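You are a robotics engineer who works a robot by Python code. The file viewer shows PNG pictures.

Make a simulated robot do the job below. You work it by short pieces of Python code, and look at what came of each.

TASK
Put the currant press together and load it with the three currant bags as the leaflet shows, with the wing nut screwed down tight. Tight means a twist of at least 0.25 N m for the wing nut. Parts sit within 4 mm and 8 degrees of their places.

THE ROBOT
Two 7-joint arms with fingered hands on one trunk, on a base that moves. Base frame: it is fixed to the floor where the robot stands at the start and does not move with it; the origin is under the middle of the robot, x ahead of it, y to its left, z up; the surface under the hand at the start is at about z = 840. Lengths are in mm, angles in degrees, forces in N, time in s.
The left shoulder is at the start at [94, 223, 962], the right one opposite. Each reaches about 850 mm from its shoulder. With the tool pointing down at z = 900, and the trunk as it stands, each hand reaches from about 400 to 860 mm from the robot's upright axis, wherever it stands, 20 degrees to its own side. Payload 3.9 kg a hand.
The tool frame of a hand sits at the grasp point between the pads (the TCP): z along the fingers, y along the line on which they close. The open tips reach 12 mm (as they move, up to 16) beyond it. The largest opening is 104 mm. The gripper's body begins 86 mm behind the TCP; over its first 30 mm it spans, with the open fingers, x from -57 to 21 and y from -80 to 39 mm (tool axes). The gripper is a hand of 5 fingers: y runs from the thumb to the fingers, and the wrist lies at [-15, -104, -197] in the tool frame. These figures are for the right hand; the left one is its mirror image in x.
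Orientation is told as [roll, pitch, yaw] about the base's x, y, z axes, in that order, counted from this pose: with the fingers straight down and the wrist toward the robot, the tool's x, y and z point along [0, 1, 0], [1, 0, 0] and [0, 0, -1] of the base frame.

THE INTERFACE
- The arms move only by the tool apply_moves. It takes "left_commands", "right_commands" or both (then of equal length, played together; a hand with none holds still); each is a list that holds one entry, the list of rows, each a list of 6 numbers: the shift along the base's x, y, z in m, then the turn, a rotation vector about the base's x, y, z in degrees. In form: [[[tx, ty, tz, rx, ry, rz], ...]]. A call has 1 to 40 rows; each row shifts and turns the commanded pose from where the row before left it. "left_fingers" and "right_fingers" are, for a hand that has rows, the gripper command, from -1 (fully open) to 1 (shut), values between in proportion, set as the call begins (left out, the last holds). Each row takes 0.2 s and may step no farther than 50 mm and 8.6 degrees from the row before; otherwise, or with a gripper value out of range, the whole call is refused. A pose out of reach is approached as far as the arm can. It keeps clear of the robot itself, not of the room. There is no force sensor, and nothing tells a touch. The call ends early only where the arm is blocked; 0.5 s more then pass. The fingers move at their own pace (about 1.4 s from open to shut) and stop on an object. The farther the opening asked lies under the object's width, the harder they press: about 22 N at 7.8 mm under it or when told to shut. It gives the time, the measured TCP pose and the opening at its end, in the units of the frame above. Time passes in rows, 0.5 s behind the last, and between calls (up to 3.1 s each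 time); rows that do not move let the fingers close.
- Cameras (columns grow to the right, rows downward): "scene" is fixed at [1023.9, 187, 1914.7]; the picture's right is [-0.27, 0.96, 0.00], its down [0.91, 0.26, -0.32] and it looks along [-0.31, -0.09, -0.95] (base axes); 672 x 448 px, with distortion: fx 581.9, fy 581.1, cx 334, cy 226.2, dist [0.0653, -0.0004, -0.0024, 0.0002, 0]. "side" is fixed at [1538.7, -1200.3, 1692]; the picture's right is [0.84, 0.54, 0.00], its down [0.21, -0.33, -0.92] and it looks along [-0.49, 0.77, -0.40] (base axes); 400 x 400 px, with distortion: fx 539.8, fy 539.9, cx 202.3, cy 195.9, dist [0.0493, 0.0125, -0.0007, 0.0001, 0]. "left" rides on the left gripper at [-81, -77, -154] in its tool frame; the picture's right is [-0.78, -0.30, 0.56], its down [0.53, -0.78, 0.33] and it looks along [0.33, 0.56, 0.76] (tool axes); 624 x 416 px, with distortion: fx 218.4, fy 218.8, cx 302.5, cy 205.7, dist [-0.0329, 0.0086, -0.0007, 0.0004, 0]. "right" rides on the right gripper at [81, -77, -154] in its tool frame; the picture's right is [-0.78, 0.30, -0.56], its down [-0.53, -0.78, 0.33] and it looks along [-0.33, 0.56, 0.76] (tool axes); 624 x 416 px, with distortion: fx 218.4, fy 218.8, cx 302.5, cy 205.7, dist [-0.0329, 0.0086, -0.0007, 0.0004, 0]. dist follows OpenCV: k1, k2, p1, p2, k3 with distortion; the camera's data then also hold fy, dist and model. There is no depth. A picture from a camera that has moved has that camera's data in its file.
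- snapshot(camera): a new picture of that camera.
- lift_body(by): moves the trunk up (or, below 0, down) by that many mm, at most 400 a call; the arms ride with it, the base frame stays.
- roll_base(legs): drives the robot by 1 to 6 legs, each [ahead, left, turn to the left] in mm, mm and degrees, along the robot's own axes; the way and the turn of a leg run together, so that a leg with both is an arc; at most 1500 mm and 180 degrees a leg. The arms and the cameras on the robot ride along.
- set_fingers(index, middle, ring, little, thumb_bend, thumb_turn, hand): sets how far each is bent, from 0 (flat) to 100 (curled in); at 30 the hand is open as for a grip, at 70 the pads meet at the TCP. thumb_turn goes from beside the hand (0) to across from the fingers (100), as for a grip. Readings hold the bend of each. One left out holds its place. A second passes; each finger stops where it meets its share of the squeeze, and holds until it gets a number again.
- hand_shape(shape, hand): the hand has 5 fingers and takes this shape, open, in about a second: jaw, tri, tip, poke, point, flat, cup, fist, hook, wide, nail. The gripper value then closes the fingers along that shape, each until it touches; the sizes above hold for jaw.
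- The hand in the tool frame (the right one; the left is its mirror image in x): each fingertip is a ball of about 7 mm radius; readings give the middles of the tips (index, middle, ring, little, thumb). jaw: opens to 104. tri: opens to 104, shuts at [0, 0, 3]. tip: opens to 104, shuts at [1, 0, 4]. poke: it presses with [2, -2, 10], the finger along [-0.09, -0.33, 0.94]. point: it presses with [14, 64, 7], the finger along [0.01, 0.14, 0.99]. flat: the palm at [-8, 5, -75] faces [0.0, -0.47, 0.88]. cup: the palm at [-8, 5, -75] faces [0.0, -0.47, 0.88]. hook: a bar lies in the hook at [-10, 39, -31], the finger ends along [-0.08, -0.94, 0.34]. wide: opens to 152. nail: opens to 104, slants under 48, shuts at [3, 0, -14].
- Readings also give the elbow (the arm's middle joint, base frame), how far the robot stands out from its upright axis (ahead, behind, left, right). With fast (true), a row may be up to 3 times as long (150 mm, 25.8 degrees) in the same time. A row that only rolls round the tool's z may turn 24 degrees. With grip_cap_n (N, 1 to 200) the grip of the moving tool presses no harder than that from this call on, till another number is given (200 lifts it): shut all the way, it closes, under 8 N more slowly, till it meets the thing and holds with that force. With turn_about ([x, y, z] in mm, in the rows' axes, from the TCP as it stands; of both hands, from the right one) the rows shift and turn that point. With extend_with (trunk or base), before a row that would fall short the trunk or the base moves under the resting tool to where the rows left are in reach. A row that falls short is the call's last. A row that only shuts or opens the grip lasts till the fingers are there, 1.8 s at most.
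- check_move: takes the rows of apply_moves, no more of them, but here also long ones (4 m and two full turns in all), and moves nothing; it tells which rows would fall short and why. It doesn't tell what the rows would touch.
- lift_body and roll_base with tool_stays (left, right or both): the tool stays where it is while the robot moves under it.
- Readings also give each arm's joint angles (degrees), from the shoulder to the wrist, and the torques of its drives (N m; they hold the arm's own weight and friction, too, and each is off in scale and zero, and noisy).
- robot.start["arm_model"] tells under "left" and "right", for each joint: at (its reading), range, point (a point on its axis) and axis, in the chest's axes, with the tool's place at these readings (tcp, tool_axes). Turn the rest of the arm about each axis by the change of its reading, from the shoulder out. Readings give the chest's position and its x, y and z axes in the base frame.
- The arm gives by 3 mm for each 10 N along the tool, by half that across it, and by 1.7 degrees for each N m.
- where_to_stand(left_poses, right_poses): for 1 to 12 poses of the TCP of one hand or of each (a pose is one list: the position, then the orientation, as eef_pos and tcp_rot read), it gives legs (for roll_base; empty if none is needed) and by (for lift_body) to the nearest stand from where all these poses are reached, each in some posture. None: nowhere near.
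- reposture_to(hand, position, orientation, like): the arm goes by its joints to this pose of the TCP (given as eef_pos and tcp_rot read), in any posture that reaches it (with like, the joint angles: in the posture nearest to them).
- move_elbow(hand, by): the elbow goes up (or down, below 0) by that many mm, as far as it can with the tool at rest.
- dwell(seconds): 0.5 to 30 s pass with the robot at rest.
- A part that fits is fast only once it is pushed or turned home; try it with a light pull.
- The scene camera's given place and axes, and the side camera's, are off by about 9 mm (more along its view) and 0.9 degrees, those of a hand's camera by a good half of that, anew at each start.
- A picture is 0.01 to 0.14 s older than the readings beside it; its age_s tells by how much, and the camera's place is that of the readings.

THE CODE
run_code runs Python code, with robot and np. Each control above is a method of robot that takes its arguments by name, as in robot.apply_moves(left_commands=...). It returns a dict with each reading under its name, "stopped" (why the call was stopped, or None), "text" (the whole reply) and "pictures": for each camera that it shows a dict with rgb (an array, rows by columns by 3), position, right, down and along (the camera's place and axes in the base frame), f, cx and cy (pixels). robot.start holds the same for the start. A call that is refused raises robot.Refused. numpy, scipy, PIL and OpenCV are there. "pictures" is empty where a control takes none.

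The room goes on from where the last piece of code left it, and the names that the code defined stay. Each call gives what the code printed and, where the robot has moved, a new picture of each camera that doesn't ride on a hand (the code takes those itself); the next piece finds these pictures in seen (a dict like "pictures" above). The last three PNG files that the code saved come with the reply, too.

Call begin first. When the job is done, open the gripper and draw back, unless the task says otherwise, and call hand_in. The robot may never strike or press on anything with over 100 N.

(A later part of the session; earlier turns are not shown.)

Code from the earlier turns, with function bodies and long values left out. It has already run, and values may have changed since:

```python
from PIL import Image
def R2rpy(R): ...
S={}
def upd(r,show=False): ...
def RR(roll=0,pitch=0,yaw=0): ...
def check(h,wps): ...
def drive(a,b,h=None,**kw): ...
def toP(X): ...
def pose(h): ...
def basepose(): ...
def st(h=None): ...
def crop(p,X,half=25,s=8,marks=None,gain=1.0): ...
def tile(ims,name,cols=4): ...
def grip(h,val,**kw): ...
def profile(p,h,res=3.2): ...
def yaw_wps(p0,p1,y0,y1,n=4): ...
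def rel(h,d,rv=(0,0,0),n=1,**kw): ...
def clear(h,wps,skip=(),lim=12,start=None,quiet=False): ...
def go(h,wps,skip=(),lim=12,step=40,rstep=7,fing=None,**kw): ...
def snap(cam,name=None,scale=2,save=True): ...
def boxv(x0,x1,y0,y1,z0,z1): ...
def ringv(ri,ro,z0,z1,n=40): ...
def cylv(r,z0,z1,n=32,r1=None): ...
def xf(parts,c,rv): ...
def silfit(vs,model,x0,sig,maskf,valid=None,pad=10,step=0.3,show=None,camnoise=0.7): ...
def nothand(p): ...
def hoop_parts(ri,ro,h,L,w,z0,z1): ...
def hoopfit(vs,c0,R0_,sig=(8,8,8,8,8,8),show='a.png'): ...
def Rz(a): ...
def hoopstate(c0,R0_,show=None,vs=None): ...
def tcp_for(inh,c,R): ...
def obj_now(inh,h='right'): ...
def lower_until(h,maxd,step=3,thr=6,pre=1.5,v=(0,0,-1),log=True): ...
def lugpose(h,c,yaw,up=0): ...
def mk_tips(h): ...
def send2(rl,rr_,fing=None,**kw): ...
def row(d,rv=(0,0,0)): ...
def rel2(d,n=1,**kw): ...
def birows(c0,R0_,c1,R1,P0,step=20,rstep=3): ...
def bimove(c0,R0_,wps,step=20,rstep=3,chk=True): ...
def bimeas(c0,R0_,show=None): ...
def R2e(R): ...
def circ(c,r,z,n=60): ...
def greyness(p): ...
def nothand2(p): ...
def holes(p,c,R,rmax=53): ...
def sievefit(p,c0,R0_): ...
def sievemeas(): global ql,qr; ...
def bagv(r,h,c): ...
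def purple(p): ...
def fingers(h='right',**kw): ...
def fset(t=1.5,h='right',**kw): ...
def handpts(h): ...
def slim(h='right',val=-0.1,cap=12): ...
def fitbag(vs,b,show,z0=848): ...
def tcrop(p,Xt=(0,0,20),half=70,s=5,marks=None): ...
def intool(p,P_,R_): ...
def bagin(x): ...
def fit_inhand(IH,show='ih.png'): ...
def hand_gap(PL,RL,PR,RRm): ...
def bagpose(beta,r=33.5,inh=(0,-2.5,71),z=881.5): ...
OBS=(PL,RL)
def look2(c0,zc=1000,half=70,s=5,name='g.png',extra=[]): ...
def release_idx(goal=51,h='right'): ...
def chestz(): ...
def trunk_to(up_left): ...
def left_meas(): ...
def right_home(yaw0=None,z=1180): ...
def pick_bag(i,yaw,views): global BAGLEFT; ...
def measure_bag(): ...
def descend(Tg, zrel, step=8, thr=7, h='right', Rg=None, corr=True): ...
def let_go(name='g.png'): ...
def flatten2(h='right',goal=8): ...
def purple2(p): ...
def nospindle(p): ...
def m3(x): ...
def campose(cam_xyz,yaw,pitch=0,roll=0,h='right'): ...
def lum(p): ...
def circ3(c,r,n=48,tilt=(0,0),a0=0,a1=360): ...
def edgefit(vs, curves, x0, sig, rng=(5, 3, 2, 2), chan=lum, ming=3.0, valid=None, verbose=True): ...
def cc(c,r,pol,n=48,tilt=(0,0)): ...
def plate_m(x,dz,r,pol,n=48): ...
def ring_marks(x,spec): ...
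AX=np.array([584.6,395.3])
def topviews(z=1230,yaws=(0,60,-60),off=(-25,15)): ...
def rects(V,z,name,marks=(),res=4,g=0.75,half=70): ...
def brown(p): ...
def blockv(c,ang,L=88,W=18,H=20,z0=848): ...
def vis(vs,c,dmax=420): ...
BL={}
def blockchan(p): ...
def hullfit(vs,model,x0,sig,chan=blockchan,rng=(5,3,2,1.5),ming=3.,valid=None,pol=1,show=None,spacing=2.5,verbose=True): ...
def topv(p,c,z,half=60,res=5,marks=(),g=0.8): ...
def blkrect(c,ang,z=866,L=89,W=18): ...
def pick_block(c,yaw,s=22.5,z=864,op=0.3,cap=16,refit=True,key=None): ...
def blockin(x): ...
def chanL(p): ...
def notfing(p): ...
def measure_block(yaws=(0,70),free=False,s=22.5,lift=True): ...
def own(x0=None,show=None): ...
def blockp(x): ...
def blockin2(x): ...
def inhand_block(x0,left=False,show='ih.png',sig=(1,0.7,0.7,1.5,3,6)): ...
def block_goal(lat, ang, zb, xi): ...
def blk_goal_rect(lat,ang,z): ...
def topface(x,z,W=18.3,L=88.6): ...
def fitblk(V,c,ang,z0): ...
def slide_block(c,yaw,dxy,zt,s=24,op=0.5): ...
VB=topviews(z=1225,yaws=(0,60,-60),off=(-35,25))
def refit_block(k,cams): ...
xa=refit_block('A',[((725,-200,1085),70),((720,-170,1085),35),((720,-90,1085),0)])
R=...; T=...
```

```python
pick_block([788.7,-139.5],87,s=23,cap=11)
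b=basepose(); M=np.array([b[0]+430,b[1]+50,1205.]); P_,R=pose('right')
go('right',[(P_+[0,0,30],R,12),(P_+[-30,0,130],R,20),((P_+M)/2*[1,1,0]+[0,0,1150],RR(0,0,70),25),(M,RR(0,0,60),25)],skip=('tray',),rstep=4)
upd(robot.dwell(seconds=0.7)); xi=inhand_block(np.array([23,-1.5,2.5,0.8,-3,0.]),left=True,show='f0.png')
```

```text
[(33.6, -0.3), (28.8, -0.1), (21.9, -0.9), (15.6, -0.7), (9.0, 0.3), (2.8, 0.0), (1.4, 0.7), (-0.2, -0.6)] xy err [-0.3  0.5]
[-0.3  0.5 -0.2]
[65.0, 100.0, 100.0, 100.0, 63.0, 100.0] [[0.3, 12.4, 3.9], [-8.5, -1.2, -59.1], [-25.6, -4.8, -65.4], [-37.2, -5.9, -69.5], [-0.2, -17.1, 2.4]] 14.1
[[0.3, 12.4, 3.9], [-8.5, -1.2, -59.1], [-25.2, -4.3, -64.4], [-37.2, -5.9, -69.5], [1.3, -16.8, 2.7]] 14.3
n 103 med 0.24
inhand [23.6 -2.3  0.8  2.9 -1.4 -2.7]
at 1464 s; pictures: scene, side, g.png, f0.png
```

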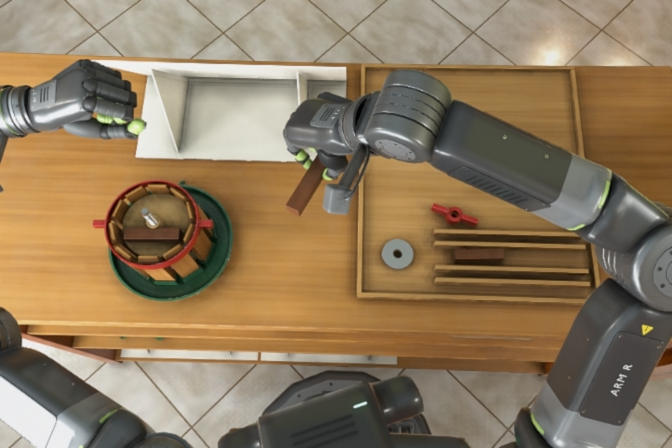

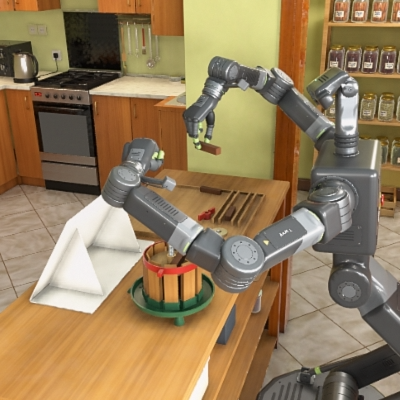

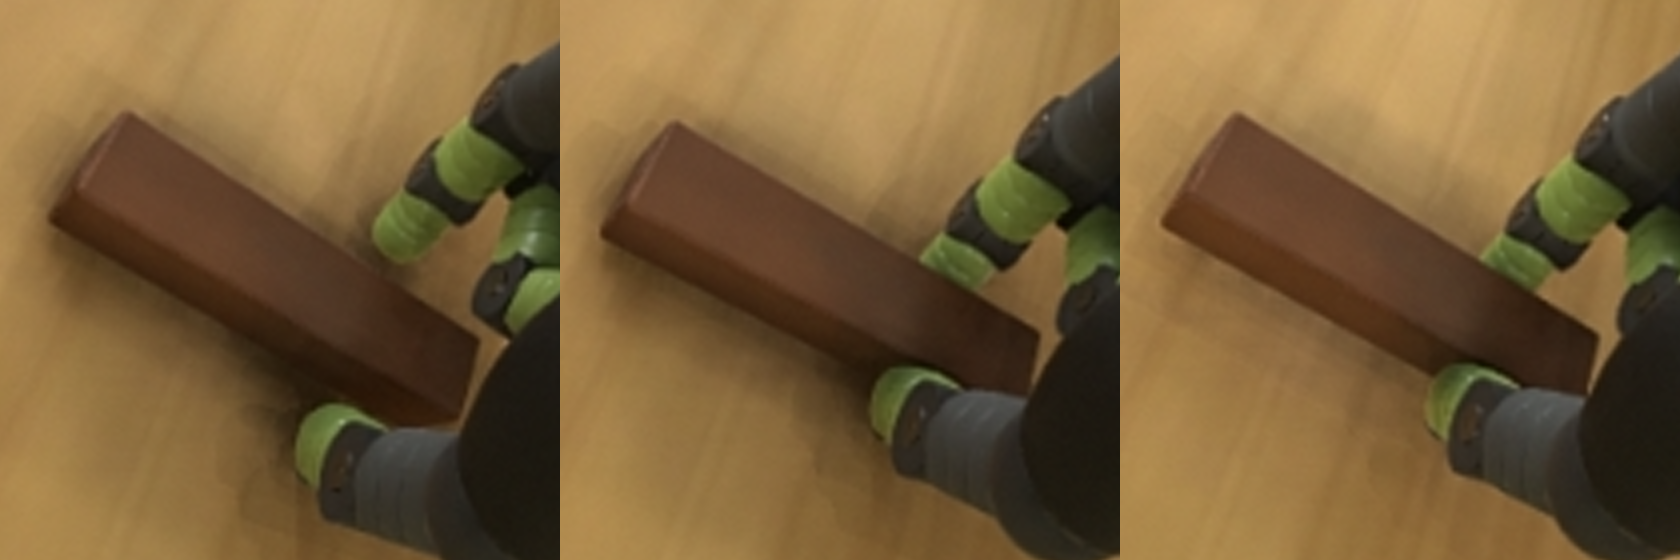

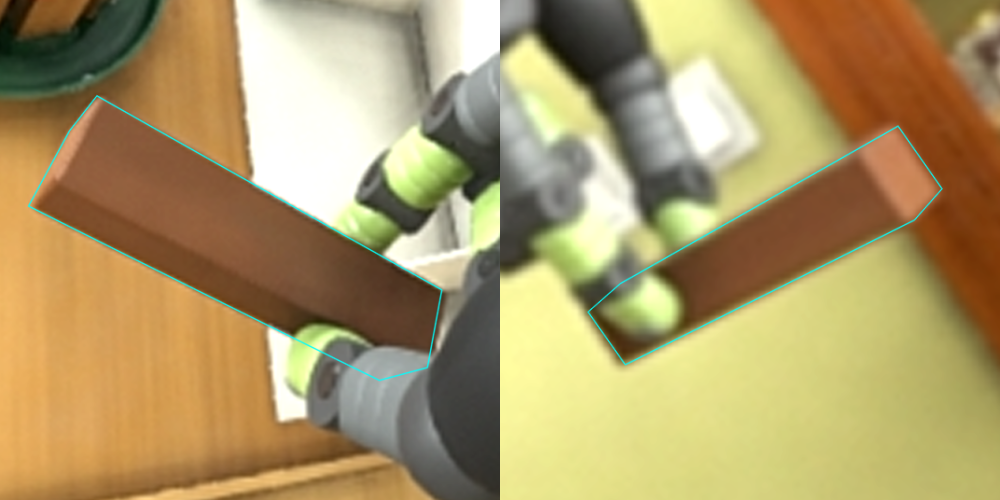

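```python
go('right',[(M+[0,-50,-25],RR(0,0,60))],rstep=3)
trunk_to(60); drive(168,400,0)
go('left',[(OBS[0]+[0,0,120],None),OBS]); st()
xi=np.array([23.5,-2,1.2,2,-2,0.])
def block_goal(lat,ang,zb,xi,yaw=None):
    c=np.r_[AX+lat*np.array([np.cos(np.radians(ang)),np.sin(np.radians(ang))]),zb+9.3]
    return c,tcp_for(blockp(xi),c,RR(0,0,ang+180 if yaw is None else yaw))
cB,(Tb,Rb)=block_goal(25,1.2,973.5,xi); print(cB,Tb,R2rpy(Rb))
wps=yaw_wps(pose('right')[0],Tb+[0,0,160],60,181.2,5)
print(check('right',wps+[(Tb+[0,0,80],Rb),(Tb+[0,0,-8],Rb)]).split('\n')[0], hand_gap(*OBS,Tb,Rb),clear('right',[(Tb,Rb)],start=(Tb+[0,0,160],Rb),skip=('spindle','basket'),lim=60))
```

```text
base [163.  398.    0.5]
left pos [ 588.2  678.5 1080.8] rot [  0.3  -4.  -55.7] open 0.0 q [61.0, 71.0, -42.8, 111.1, 101.3, -71.9, -20.1] elb [ 287.9  928.7 1164.5]
right pos [ 599.4  404.7 1177.8] rot [ 0.   0.  60.3] open 15.3 q [118.4, 31.3, -95.2, 102.1, 107.2, -57.7, 12.7] elb [ 443.4   24.5 1345. ]
base [163.  398.    0.4] trunk [-329.0, 62.0] t 1472.6
[609.6 395.8 982.8] [607.2 419.4 987.6] [   2.    -2.  -178.8]
every row is in reach 153.12488313030372 True
at 1473 s; pictures: scene, side
```

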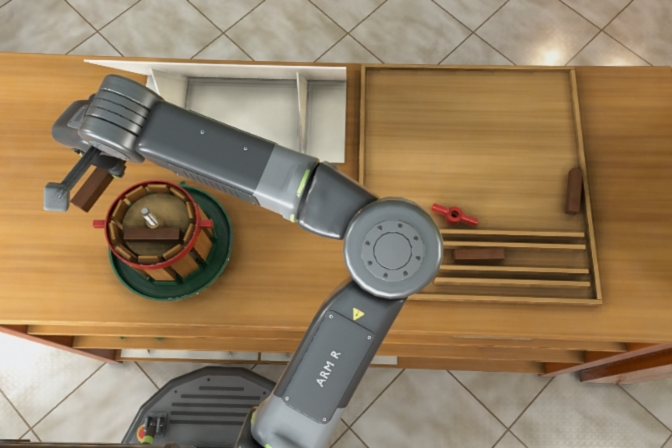

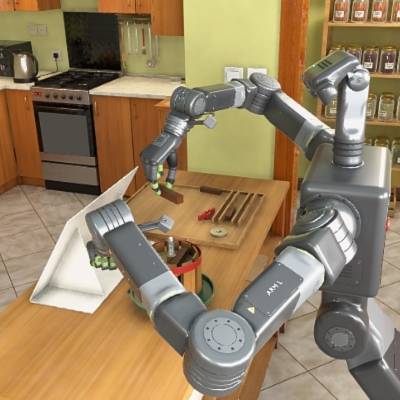

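```python
go('right',[w+(20,) for w in wps],rstep=4); go('right',[(Tb+[0,0,90],Rb,12)],rstep=2); upd(robot.dwell(seconds=0.5))
x=inhand_block(xi,show='f0.png'); c_,R_=obj_now(blockp(x)); print(c_-cB,R2rpy(R_))
descend(Tb,35,step=7,thr=5); upd(robot.dwell(seconds=0.5))
x=inhand_block(xi); c_,R_=obj_now(blockp(x)); print(c_-cB,R2rpy(R_)); st('right')
pl=snap('left',save=False); tile([crop(pl,[*AX,1010],60,8)],'g.png',1)
```

```text
n 82 med 0.28
inhand [26.5 -4.8 -5.4 -1.2  0.5 -1.5]
[ 3.3 -2.4 98.6] [   2.2   -2.9 -177.4]
[(82.5, -0.2), (76.6, -1.6), (68.6, -1.6), (61.6, -2.1), (54.6, -0.2), (47.2, -1.5), (39.8, -0.4), (35.1, -0.5)] xy err [ 1.5 -1.4]
n 67 med 0.33
inhand [27.7 -5.1 -8.   4.4 14.5 -7.9]
[ 7.7 -1.8 51.9] [  16.5    1.3 -170.4]
right pos [ 608.6  418.  1022.8] rot [   2.    -1.8 -178.9] open 14.3 q [95.7, -3.9, -100.2, 46.7, 130.2, -111.7, -125.7] elb [ 509.8  224.7 1237.2]
base [163.  398.    0.4] trunk [-329.0, 62.0] t 1488.5
at 1488 s; pictures: scene, side, f0.png, ih.png, g.png
```

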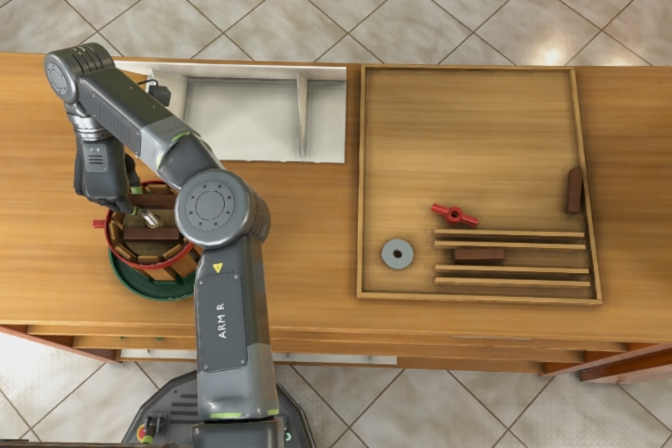

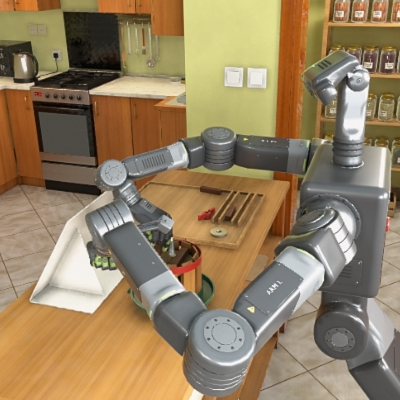

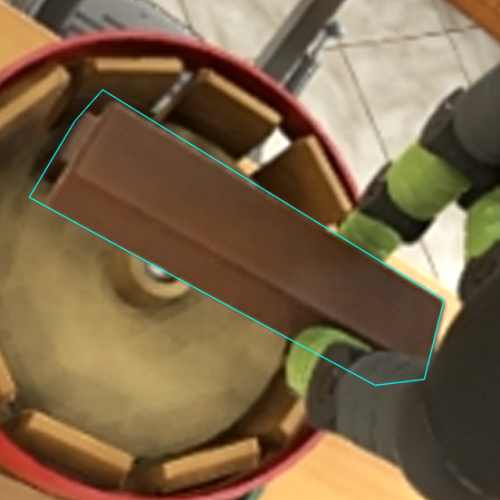

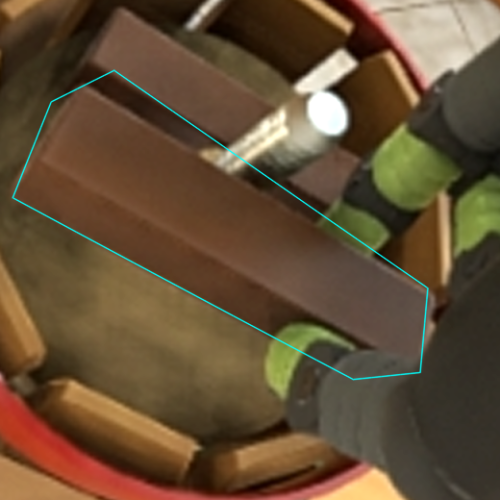

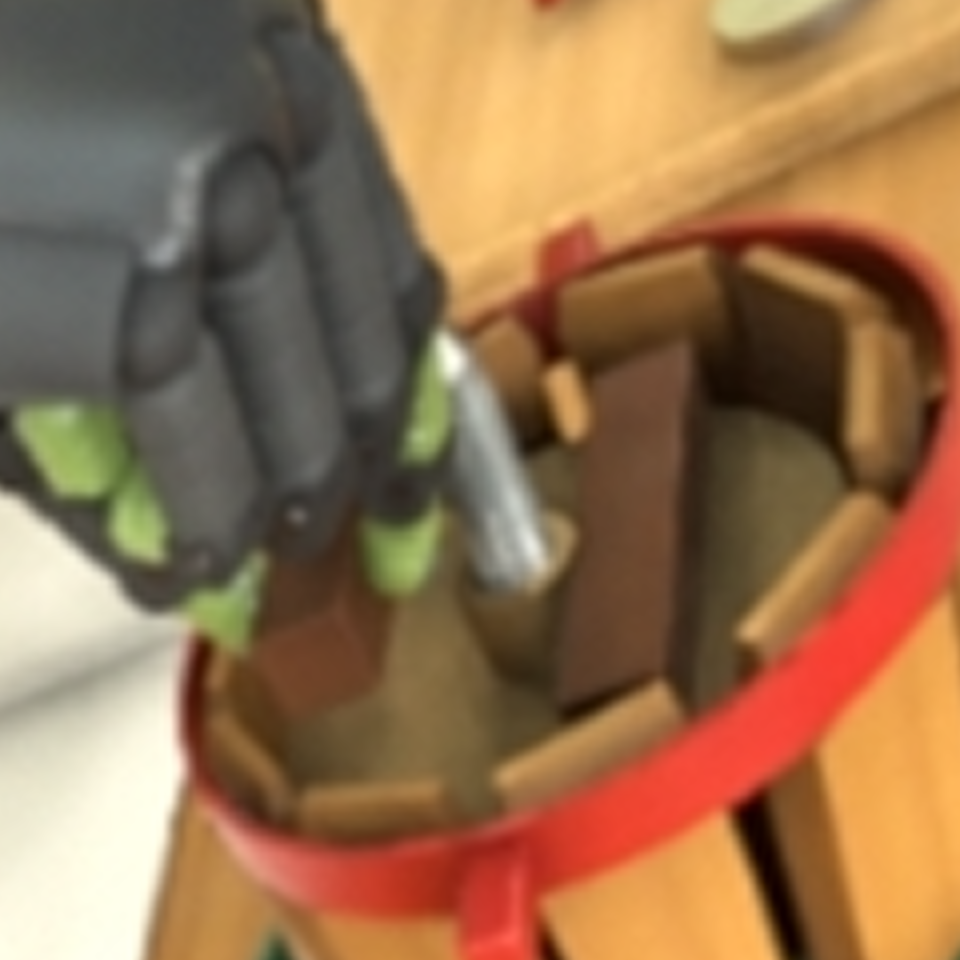

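```python
def wire(V):
    E=[(i,j) for i in range(8) for j in range(i) if bin(i^j).count('1')==1]; return [np.linspace(V[i],V[j],6) for i,j in E]
def show_block(xi,name='g.png'):
    pr=snap('right',save=False); q=intool(pr,*pr['tcp']); ql=intool(snap('left',save=False),*pose('right')); mk=wire(blockin2(xi))
    tile([crop(q,[20,0,6],60,7,marks=mk,gain=1.5),crop(ql,[15,0,6],42,10,marks=mk,gain=1.3)],name,2); return q,ql
q,ql=show_block(xi)
```

```text
at 1488 s; pictures: g.png
```

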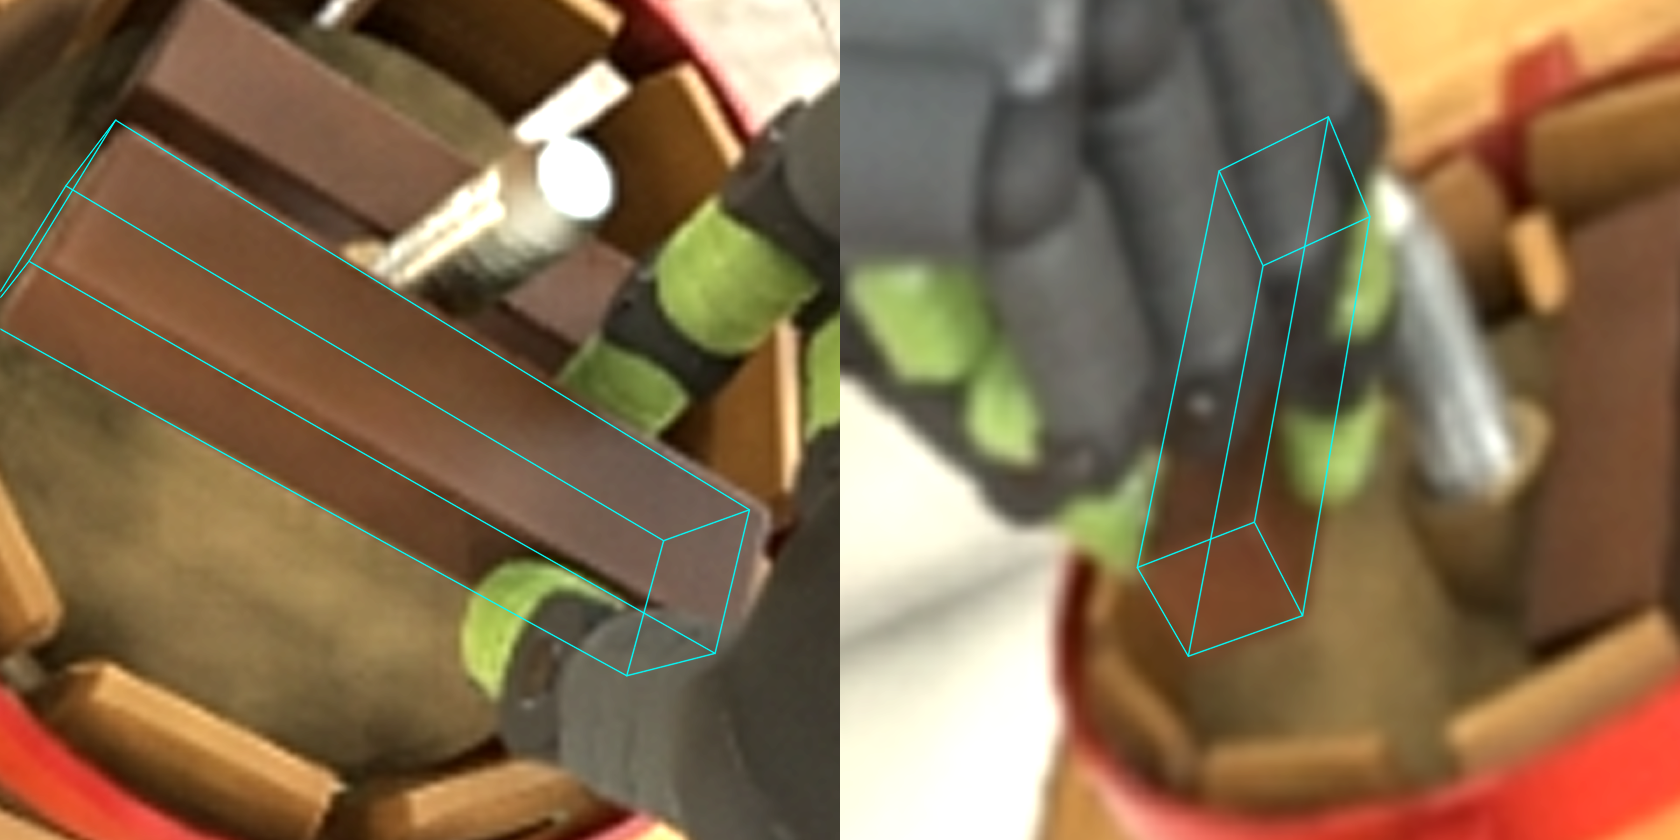

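```python
Tb[1]-=1.5
hit=descend(Tb,9,step=4,thr=4.5)
if not hit:
    rel('right',[-2.2,0,0],n=2); Tb[0]-=2.2
    hit,dz=lower_until('right',12,step=1.5,thr=3.3,pre=1.5)
print(hit,pose('right')[0]-Tb); xi[0]=22; show_block(xi);
```

```text
[(28.0, -0.8), (24.8, -2.1), (21.9, -1.0), (16.9, -1.3), (14.6, -2.2), (9.0, -1.0)] xy err [-0.5  0.7]
[(3.0, 2.3, -0.5), (4.5, 2.7, 0.3), (6.0, 4.8, -0.5), (7.5, 7.4, 0.3), (9.0, 8.9, 1.7), (10.5, 9.2, 4.4)]
True [ 0.3  1.3 -0.6]
at 1497 s; pictures: scene, side, g.png
```

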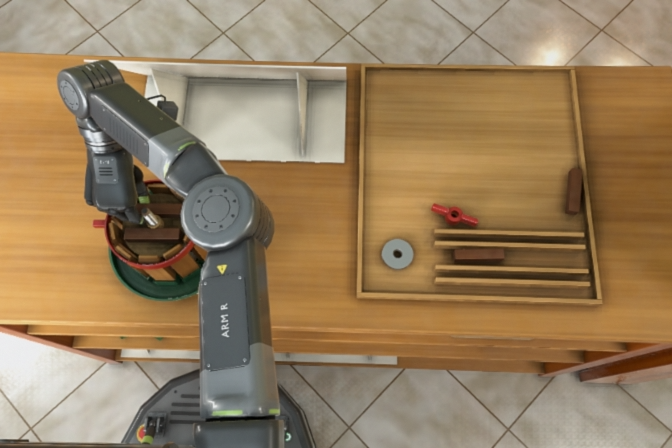

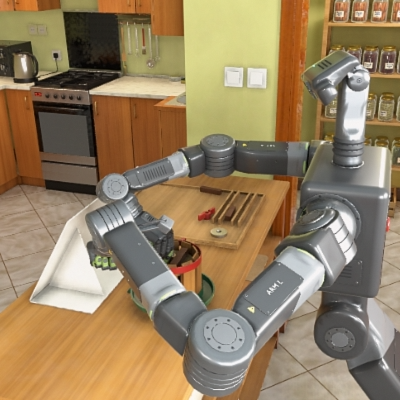

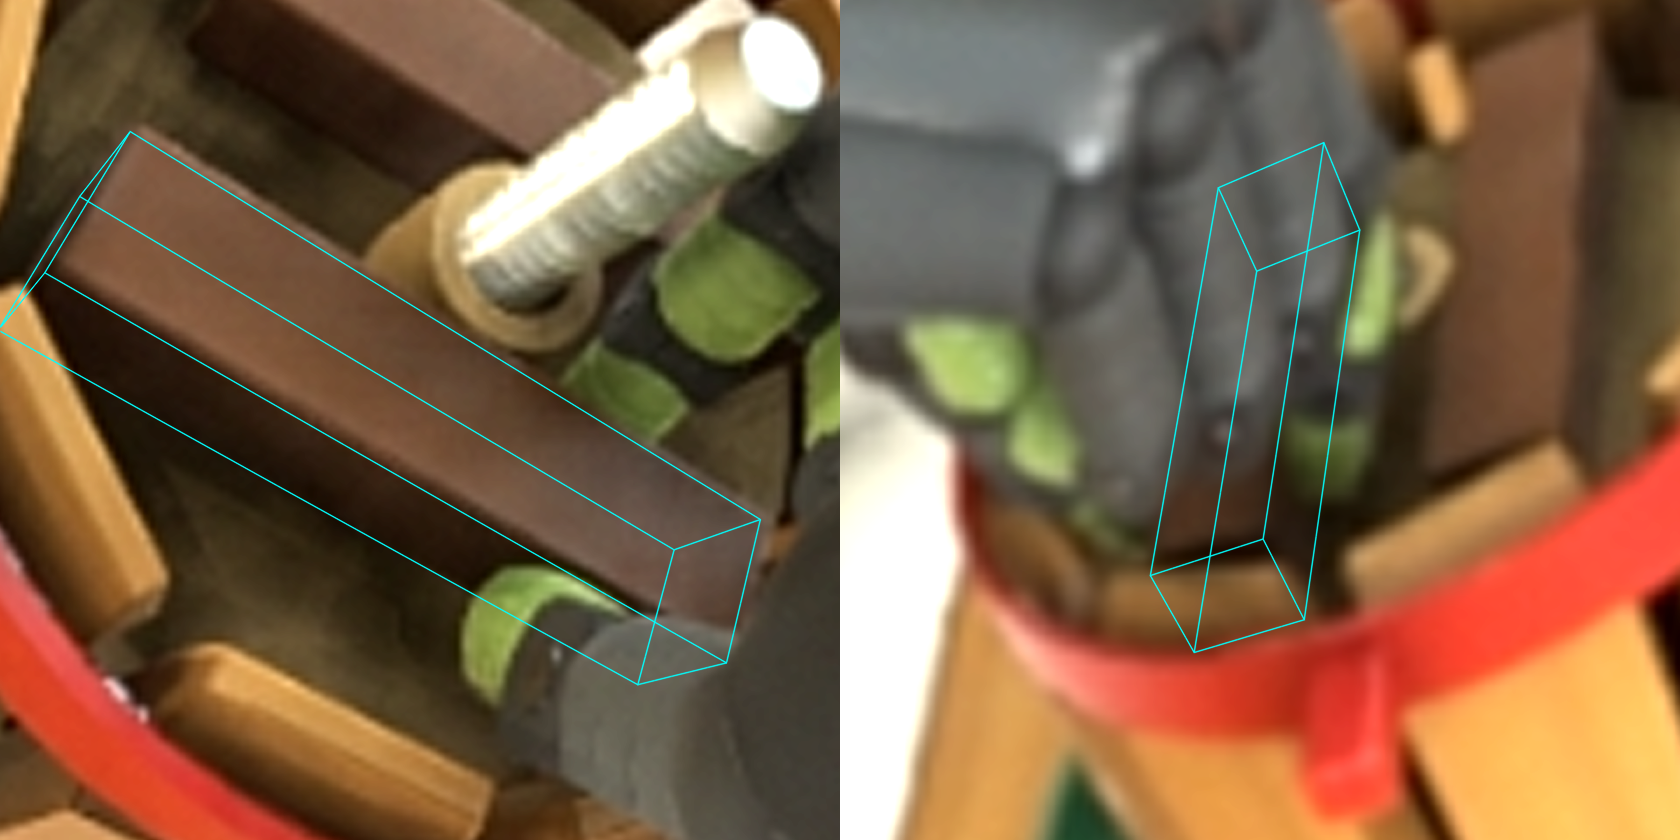

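```python
rel('right',[0,0,0.7]); grip('right',0.5); upd(robot.dwell(seconds=0.7)); print(S['right_opening'],S['right_fingertips'][0],S['right_fingertips'][4])
rel('right',[0,0,20],n=5); rel('right',[0,0,70],n=5)
VB=topviews(z=1230,yaws=(150,90,30),off=(-35,25))
rects(VB,992,'g.png',[blk_goal_rect(22.5,181.2,992),blk_goal_rect(22.5,1.2,992),circ(AX,12,992)])
```

```text
25.4 [0.7, 17.6, 4.6] [0.7, -22.4, 2.1]
at 1509 s; pictures: scene, side, g.png
```

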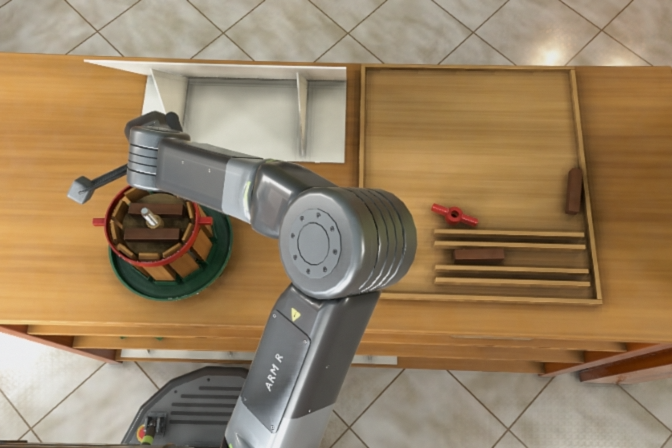

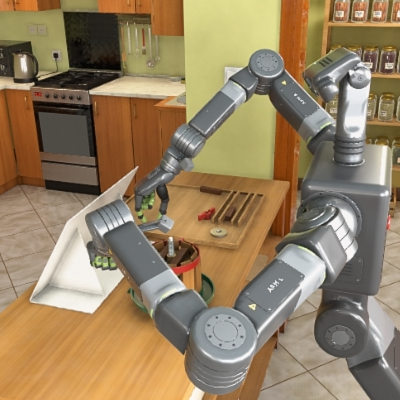

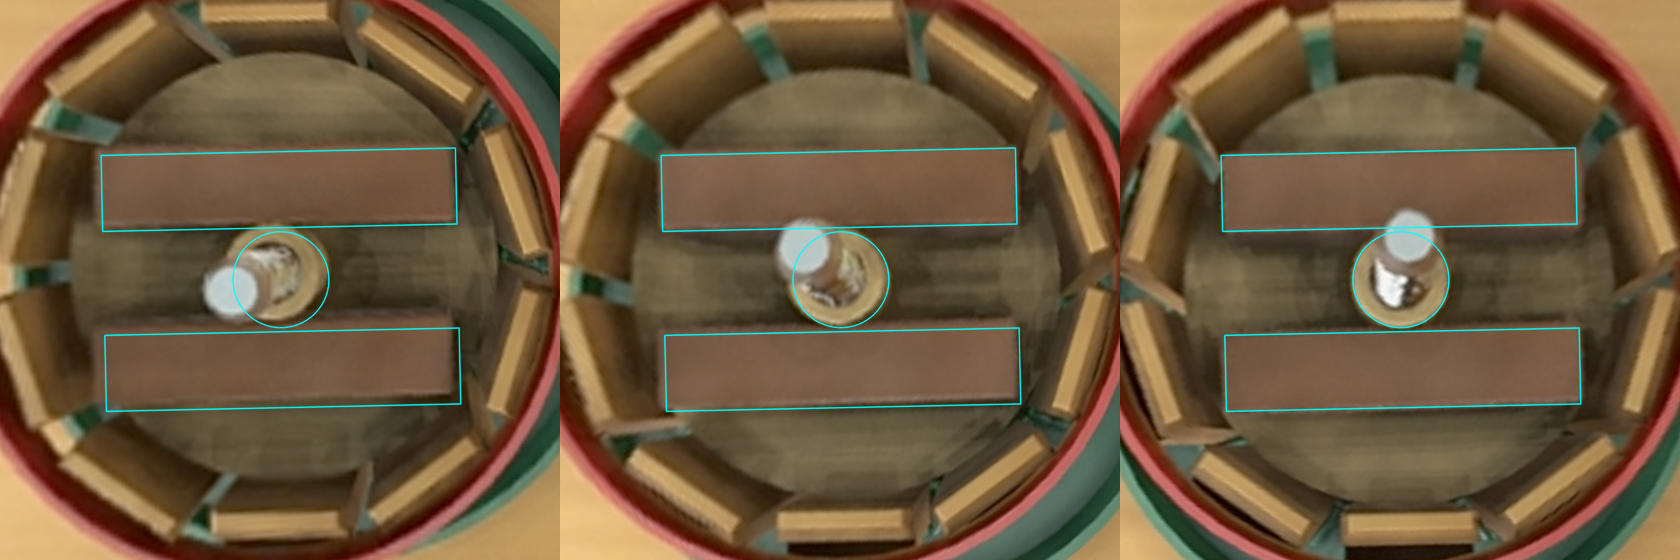

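```python
right_home()
left_meas(); drive(120,20,0); trunk_to(110); upd(robot.move_elbow(hand='left',by=80)); st()
grip('right',-1,grip_cap_n=10); upd(robot.dwell(seconds=0.5)); print(S['right_fingertips'],S['right_opening'])
Image.fromarray(profile(snap('left',save=False),'right')).save('prof.png')
for yaw in (-87,93):
    R=RR(0,0,yaw); T=np.r_[584.3,-175,863]; print(yaw,check('right',yaw_wps(pose('right')[0],T+[0,0,120],0,yaw,2)+[(T,R)]).split('\n')[0])
```

```text
base [126.3  20.3  -0.4]
left pos [ 598.4  291.5 1226.5] rot [  0.1 -57.4 -83.2] open 0.0 q [72.7, 62.8, -44.1, 76.8, 161.7, -75.5, -65.8] elb [ 308.1  529.7 1125. ]
right pos [ 562.3  -47.5 1179.7] rot [-0.1 -0.4 -0.3] open 27.0 q [151.0, 25.2, -119.0, 109.1, 102.8, -65.9, 76.4] elb [ 315.2 -328.9 1422.1]
base [126.3  20.   -0.4] trunk [-281.0, 110.0] t 1520.0
[[0.5, 57.5, 1.9], [-9.2, -4.3, -47.2], [-25.5, -6.4, -54.0], [-35.9, -8.9, -61.5], [-0.6, -58.4, 2.1]] 97.8
-87 every row is in reach
93 every row is in reach
at 1527 s; pictures: scene, side, prof.png
```

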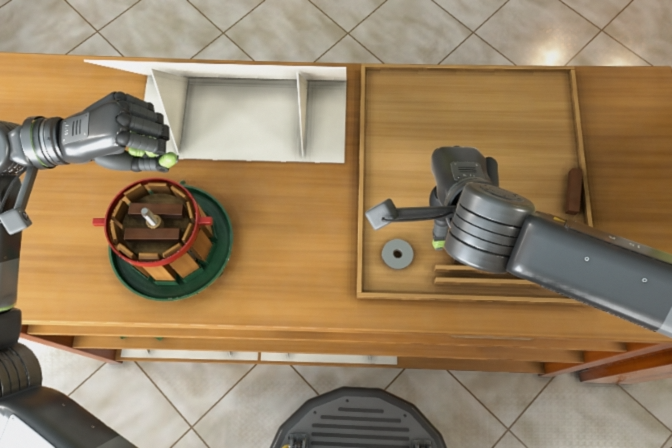

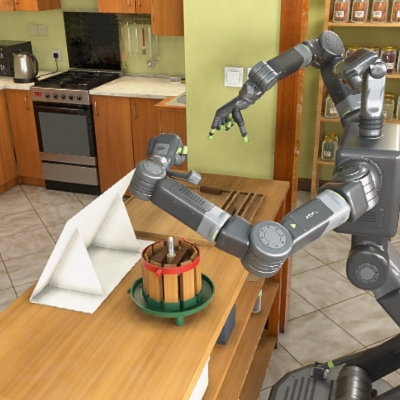

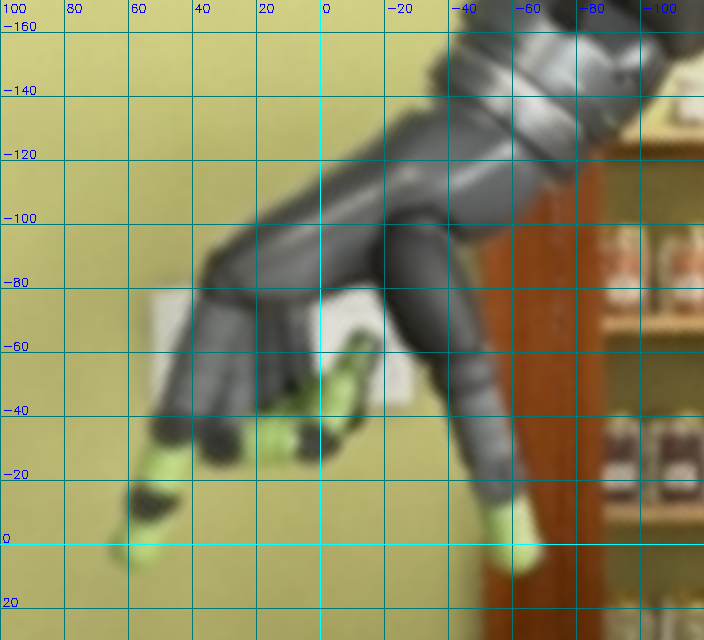

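```python
upd(robot.dwell(seconds=1.0)); print(S['right_fingertips'],S['right_opening'])
V=[]
for c,yaw in [((560,-110,1090),-30),((600,-130,1080),-60),((625,-120,1075),-87)]:
    go('right',[campose(c,yaw)]); V.append(snap('right',save=False)); print(toP(S['right_elbow']))
cD=np.array([584.3,-175.3]); aD=93
tile([topv(p,cD,866.5,marks=[blkrect(cD,aD,L=88.6,W=18.5)]) for p in V],'g.png',3)
```

```text
[[0.5, 57.5, 1.9], [-9.2, -4.3, -47.2], [-25.5, -6.4, -54.0], [-35.9, -8.9, -61.5], [-0.6, -58.4, 2.1]] 97.8
[ 368.9 -430.2 1246.7]
[ 389.9 -407.2 1241.9]
[ 424.5 -364.2 1228.9]
at 1537 s; pictures: scene, side, g.png
```

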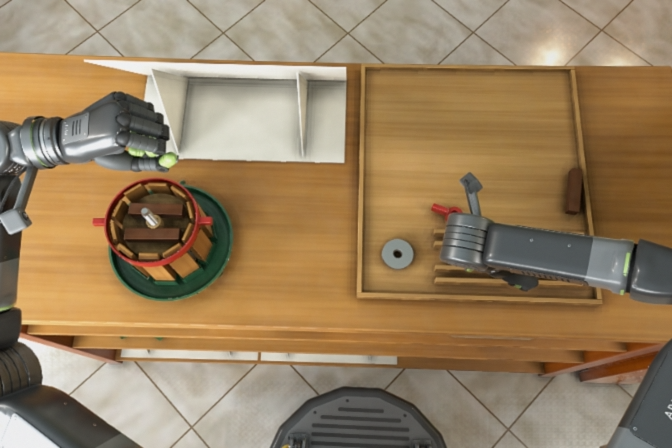

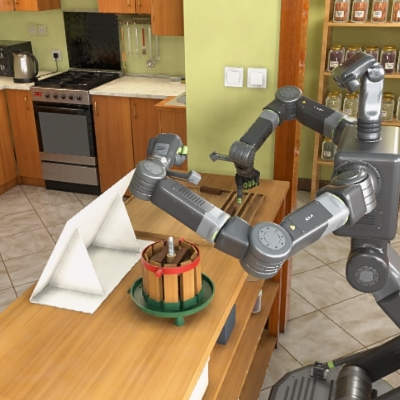

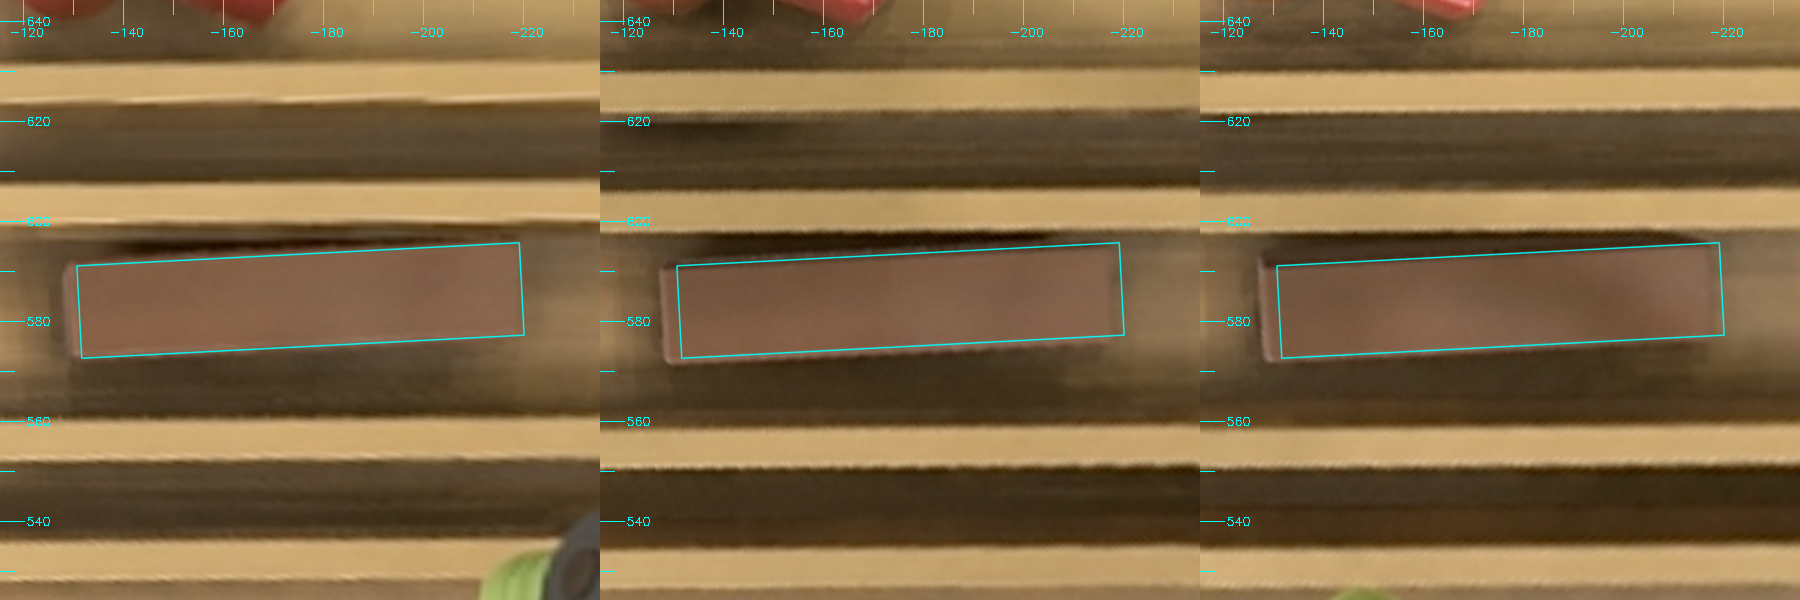

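```python
def pick_ends(c,yaw,z=863,cap=10):
    R=RR(0,0,yaw); T=np.r_[c[:2],z]+R@[0,1.2,0]
    go('right',[(T+[0,0,80],R),(T+[0,0,40],R)],skip=('tray',))
    hit=descend(T,0,step=4,thr=4.5); print(pose('right')[0]-T)
    pa=snap('right',save=False)
    if hit: tile([tcrop(pa,(0,0,8),90,6)],'g.png',1); raise Exception('contact')
    grip('right',1,grip_cap_n=cap); upd(robot.dwell(seconds=1.0)); print(S['right_bend'],S['right_fingertips'],S['right_opening'])
    pb=snap('right',save=False)
    rel('right',[0,0,8],n=3); upd(robot.dwell(seconds=1.0)); print(S['right_fingertips'],S['right_opening'])
    pc=snap('right',save=False)
    tile([tcrop(p,(0,0,8),90,3) for p in (pa,pb,pc)],'g.png',3)
pick_ends([582.5,-173.7],-87.5)
```

```text
[(34.6, -1.1), (30.9, -0.6), (26.6, -0.5), (22.0, -0.5), (17.8, -1.0), (12.5, -1.2), (9.2, -0.8), (5.4, -1.1), (1.6, -1.0), (-0.6, -1.5)] xy err [-0.2  0. ]
[-1.3  0.1 -0.6]
[36.0, 100.0, 100.0, 100.0, 38.0, 98.0] [[-0.2, 51.0, 3.7], [-9.6, -2.5, -57.8], [-24.1, -4.3, -67.0], [-37.5, -4.4, -70.9], [-0.3, -48.9, 3.3]] 86.2
[[-0.2, 51.0, 3.7], [-9.6, -2.5, -57.8], [-24.1, -4.3, -67.0], [-37.5, -4.4, -70.9], [-0.3, -48.9, 3.3]] 86.2
at 1552 s; pictures: scene, side, g.png
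```

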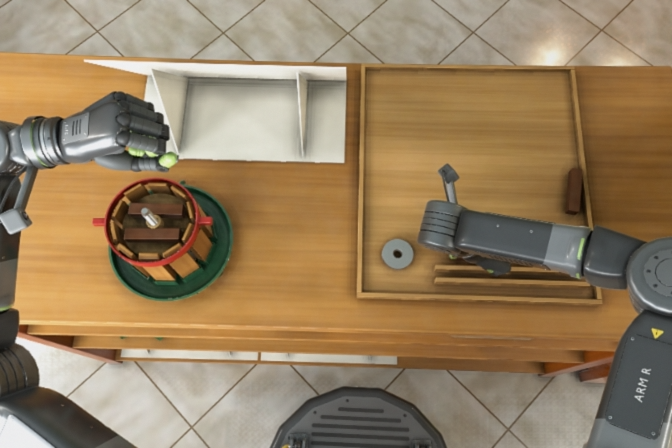

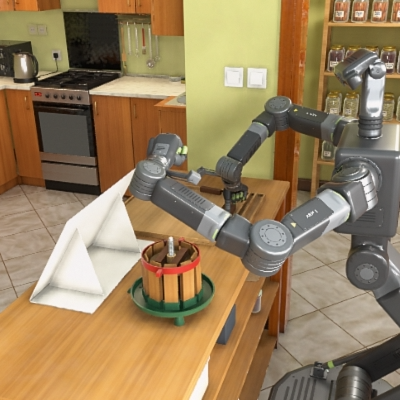

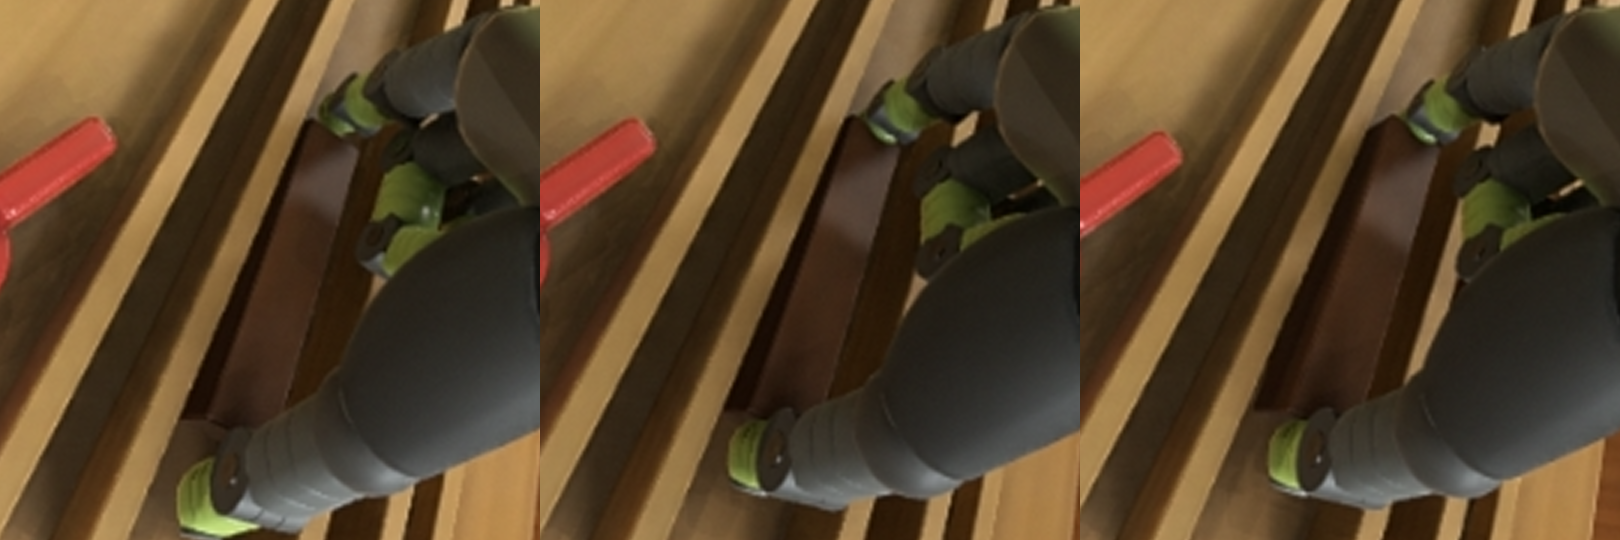

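```python
P_,R=pose('right')
go('right',[(P_+[0,0,45],R,10),([745,-200,915],R,20)],skip=('tray',))
def set_down(T):
    hit=descend(T,5,step=6,thr=5)
    if not hit: hit,dz=lower_until('right',9,step=1.5,thr=3.3,pre=1.5)
    print(hit,pose('right')[0]-T); rel('right',[0,0,0.7]); grip('right',-1); upd(robot.dwell(seconds=0.7)); rel('right',[0,0,20],n=4); rel('right',[0,0,60],n=3)
set_down(np.array([745,-200,863.]))
p=snap('right',save=False); cD=np.array([746.5,-198.5])
tile([topv(p,cD,866.5,marks=[blkrect(cD,92.5,L=88.6,W=18.5)])],'g.png',1)
R=RR(0,0,-9.3); T=np.r_[719,-359.6,863]; print(check('right',yaw_wps(pose('right')[0],T+[0,0,100],-87,-9.3,2)+[(T,R)]).split('\n')[0])
```

```text
[(43.2, -0.8), (36.6, 0.1), (32.6, -0.7), (25.2, -0.5), (19.6, -0.3), (13.2, -0.1), (6.8, -0.7), (4.2, 0.4)] xy err [-0.2  1.2]
[(3.0, 2.0, 0.1), (4.5, 3.6, 1.0), (6.0, 5.6, 2.0), (7.5, 5.9, 3.9)]
True [-0.5  0.6 -0.9]
every row is in reach
at 1568 s; pictures: scene, side, g.png
```

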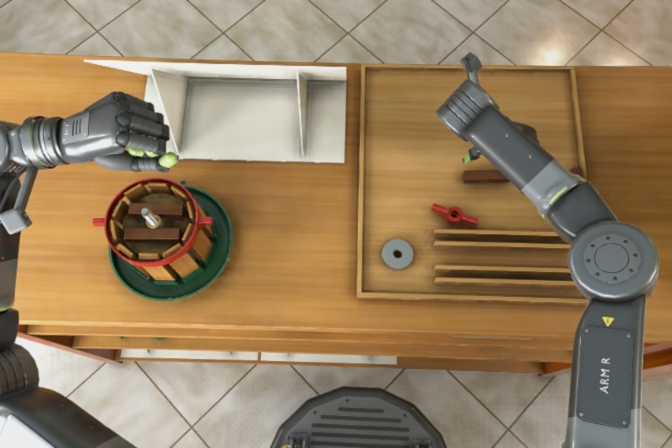

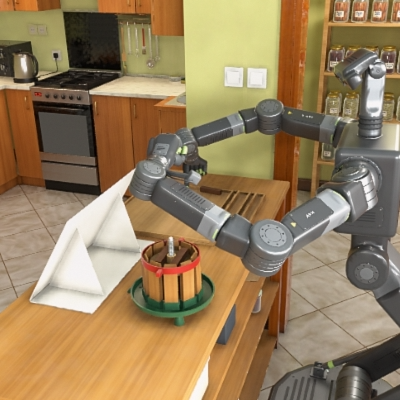

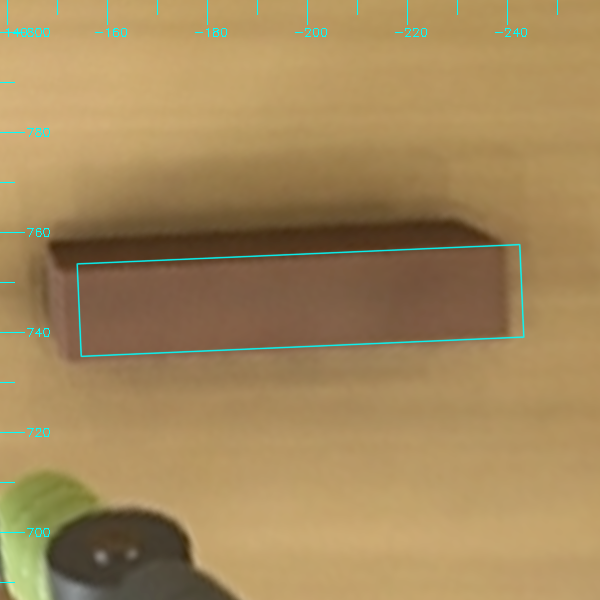

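```python
P_,R=pose('right'); go('right',[(P_+[0,0,50],R)],skip=('tray',)); drive(126,70,tool_stays='both')
V=[]
for c,yaw in [((660,-240,1085),-45),((645,-285,1075),-8)]:
    go('right',[campose(c,yaw)]); V.append(snap('right',save=False)); print(toP(S['right_elbow']))
xc=hullfit(V,lambda x:blockv(x[:2],x[2],88.6,18.8,18.5)[0],BL['C'][:3],[15,15,15],valid=nothand2); print(xc)
tile([topv(p,xc,866.5,marks=[blkrect(xc,xc[2],L=88.6,W=18.5)]) for p in V],'f0.png',2)
```

```text
base [125.1  74.4  -0.2]
[ 320.4 -424.8 1217.7]
[ 315.1 -433.4 1198. ]
n 138 med 0.7
[ 719.6 -360.2   -9.2]
at 1576 s; pictures: scene, side, f0.png
```

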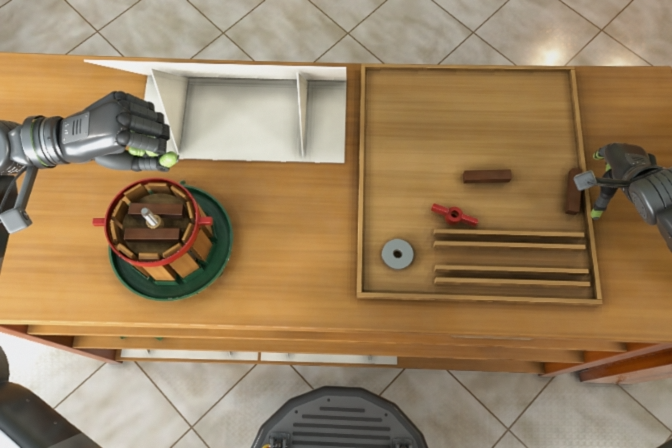

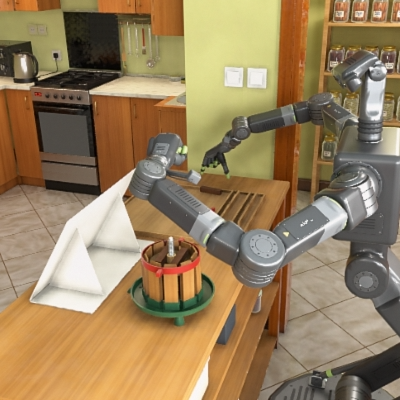

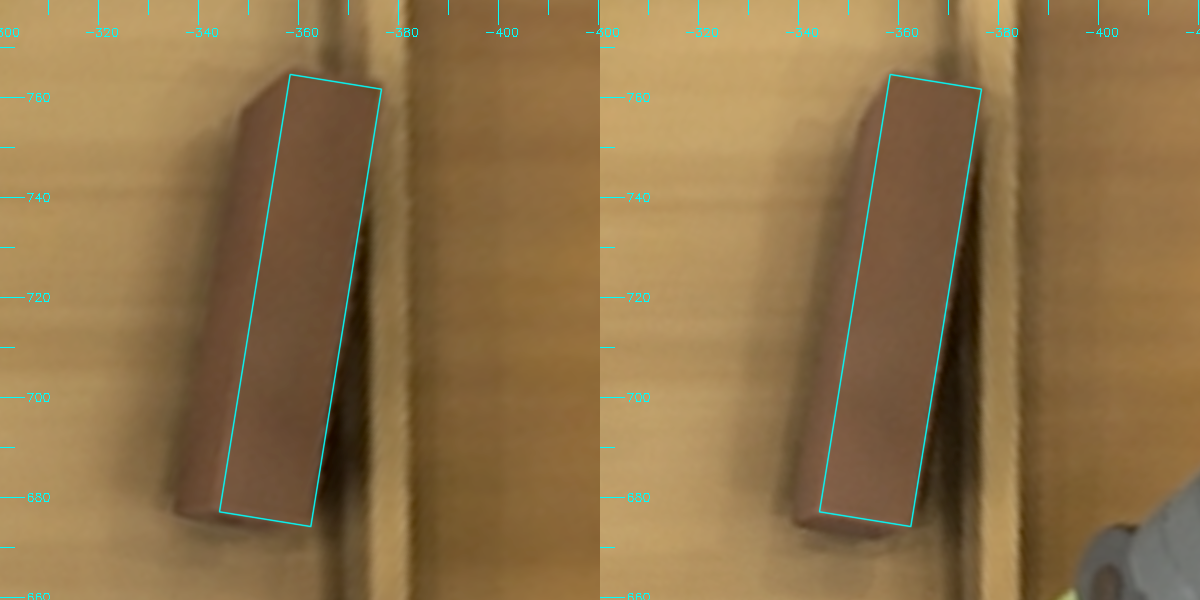

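```python
pick_ends([719.9,-358.8],-6.5)
if 82<S['right_opening']<91:
    P_,R=pose('right'); R2=RR(0,0,-87)
    go('right',[(P_+[0,3,45],R,10),([735,-290,930],R,20),([740,-60,940],RR(0,0,-45),25),([720,-45,915],R2,20)],skip=('tray',),rstep=5)
    print(toP(S['right_elbow']),S['right_opening'])
    p=snap('right','f0')
```

```text
[(34.2, -2.1), (31.2, -2.8), (27.2, -1.2), (22.5, -1.0), (20.2, -0.1), (17.5, -1.4), (11.9, -0.9), (7.8, -0.8), (3.7, -0.8), (-1.1, -1.0)] xy err [-0.1  0.8]
[ 0.2  1.4 -1.1]
[35.0, 100.0, 100.0, 100.0, 35.0, 98.0] [[-0.5, 49.8, 5.0], [-8.8, -2.3, -58.7], [-24.8, -6.2, -65.1], [-36.8, -6.7, -69.7], [-0.5, -51.9, 3.7]] 91.4
[[0.4, 50.9, 4.9], [-8.8, -2.3, -58.7], [-25.0, -3.9, -66.4], [-37.3, -6.0, -71.7], [-0.5, -51.9, 3.7]] 91.4
at 1588 s; pictures: scene, side, g.png
```

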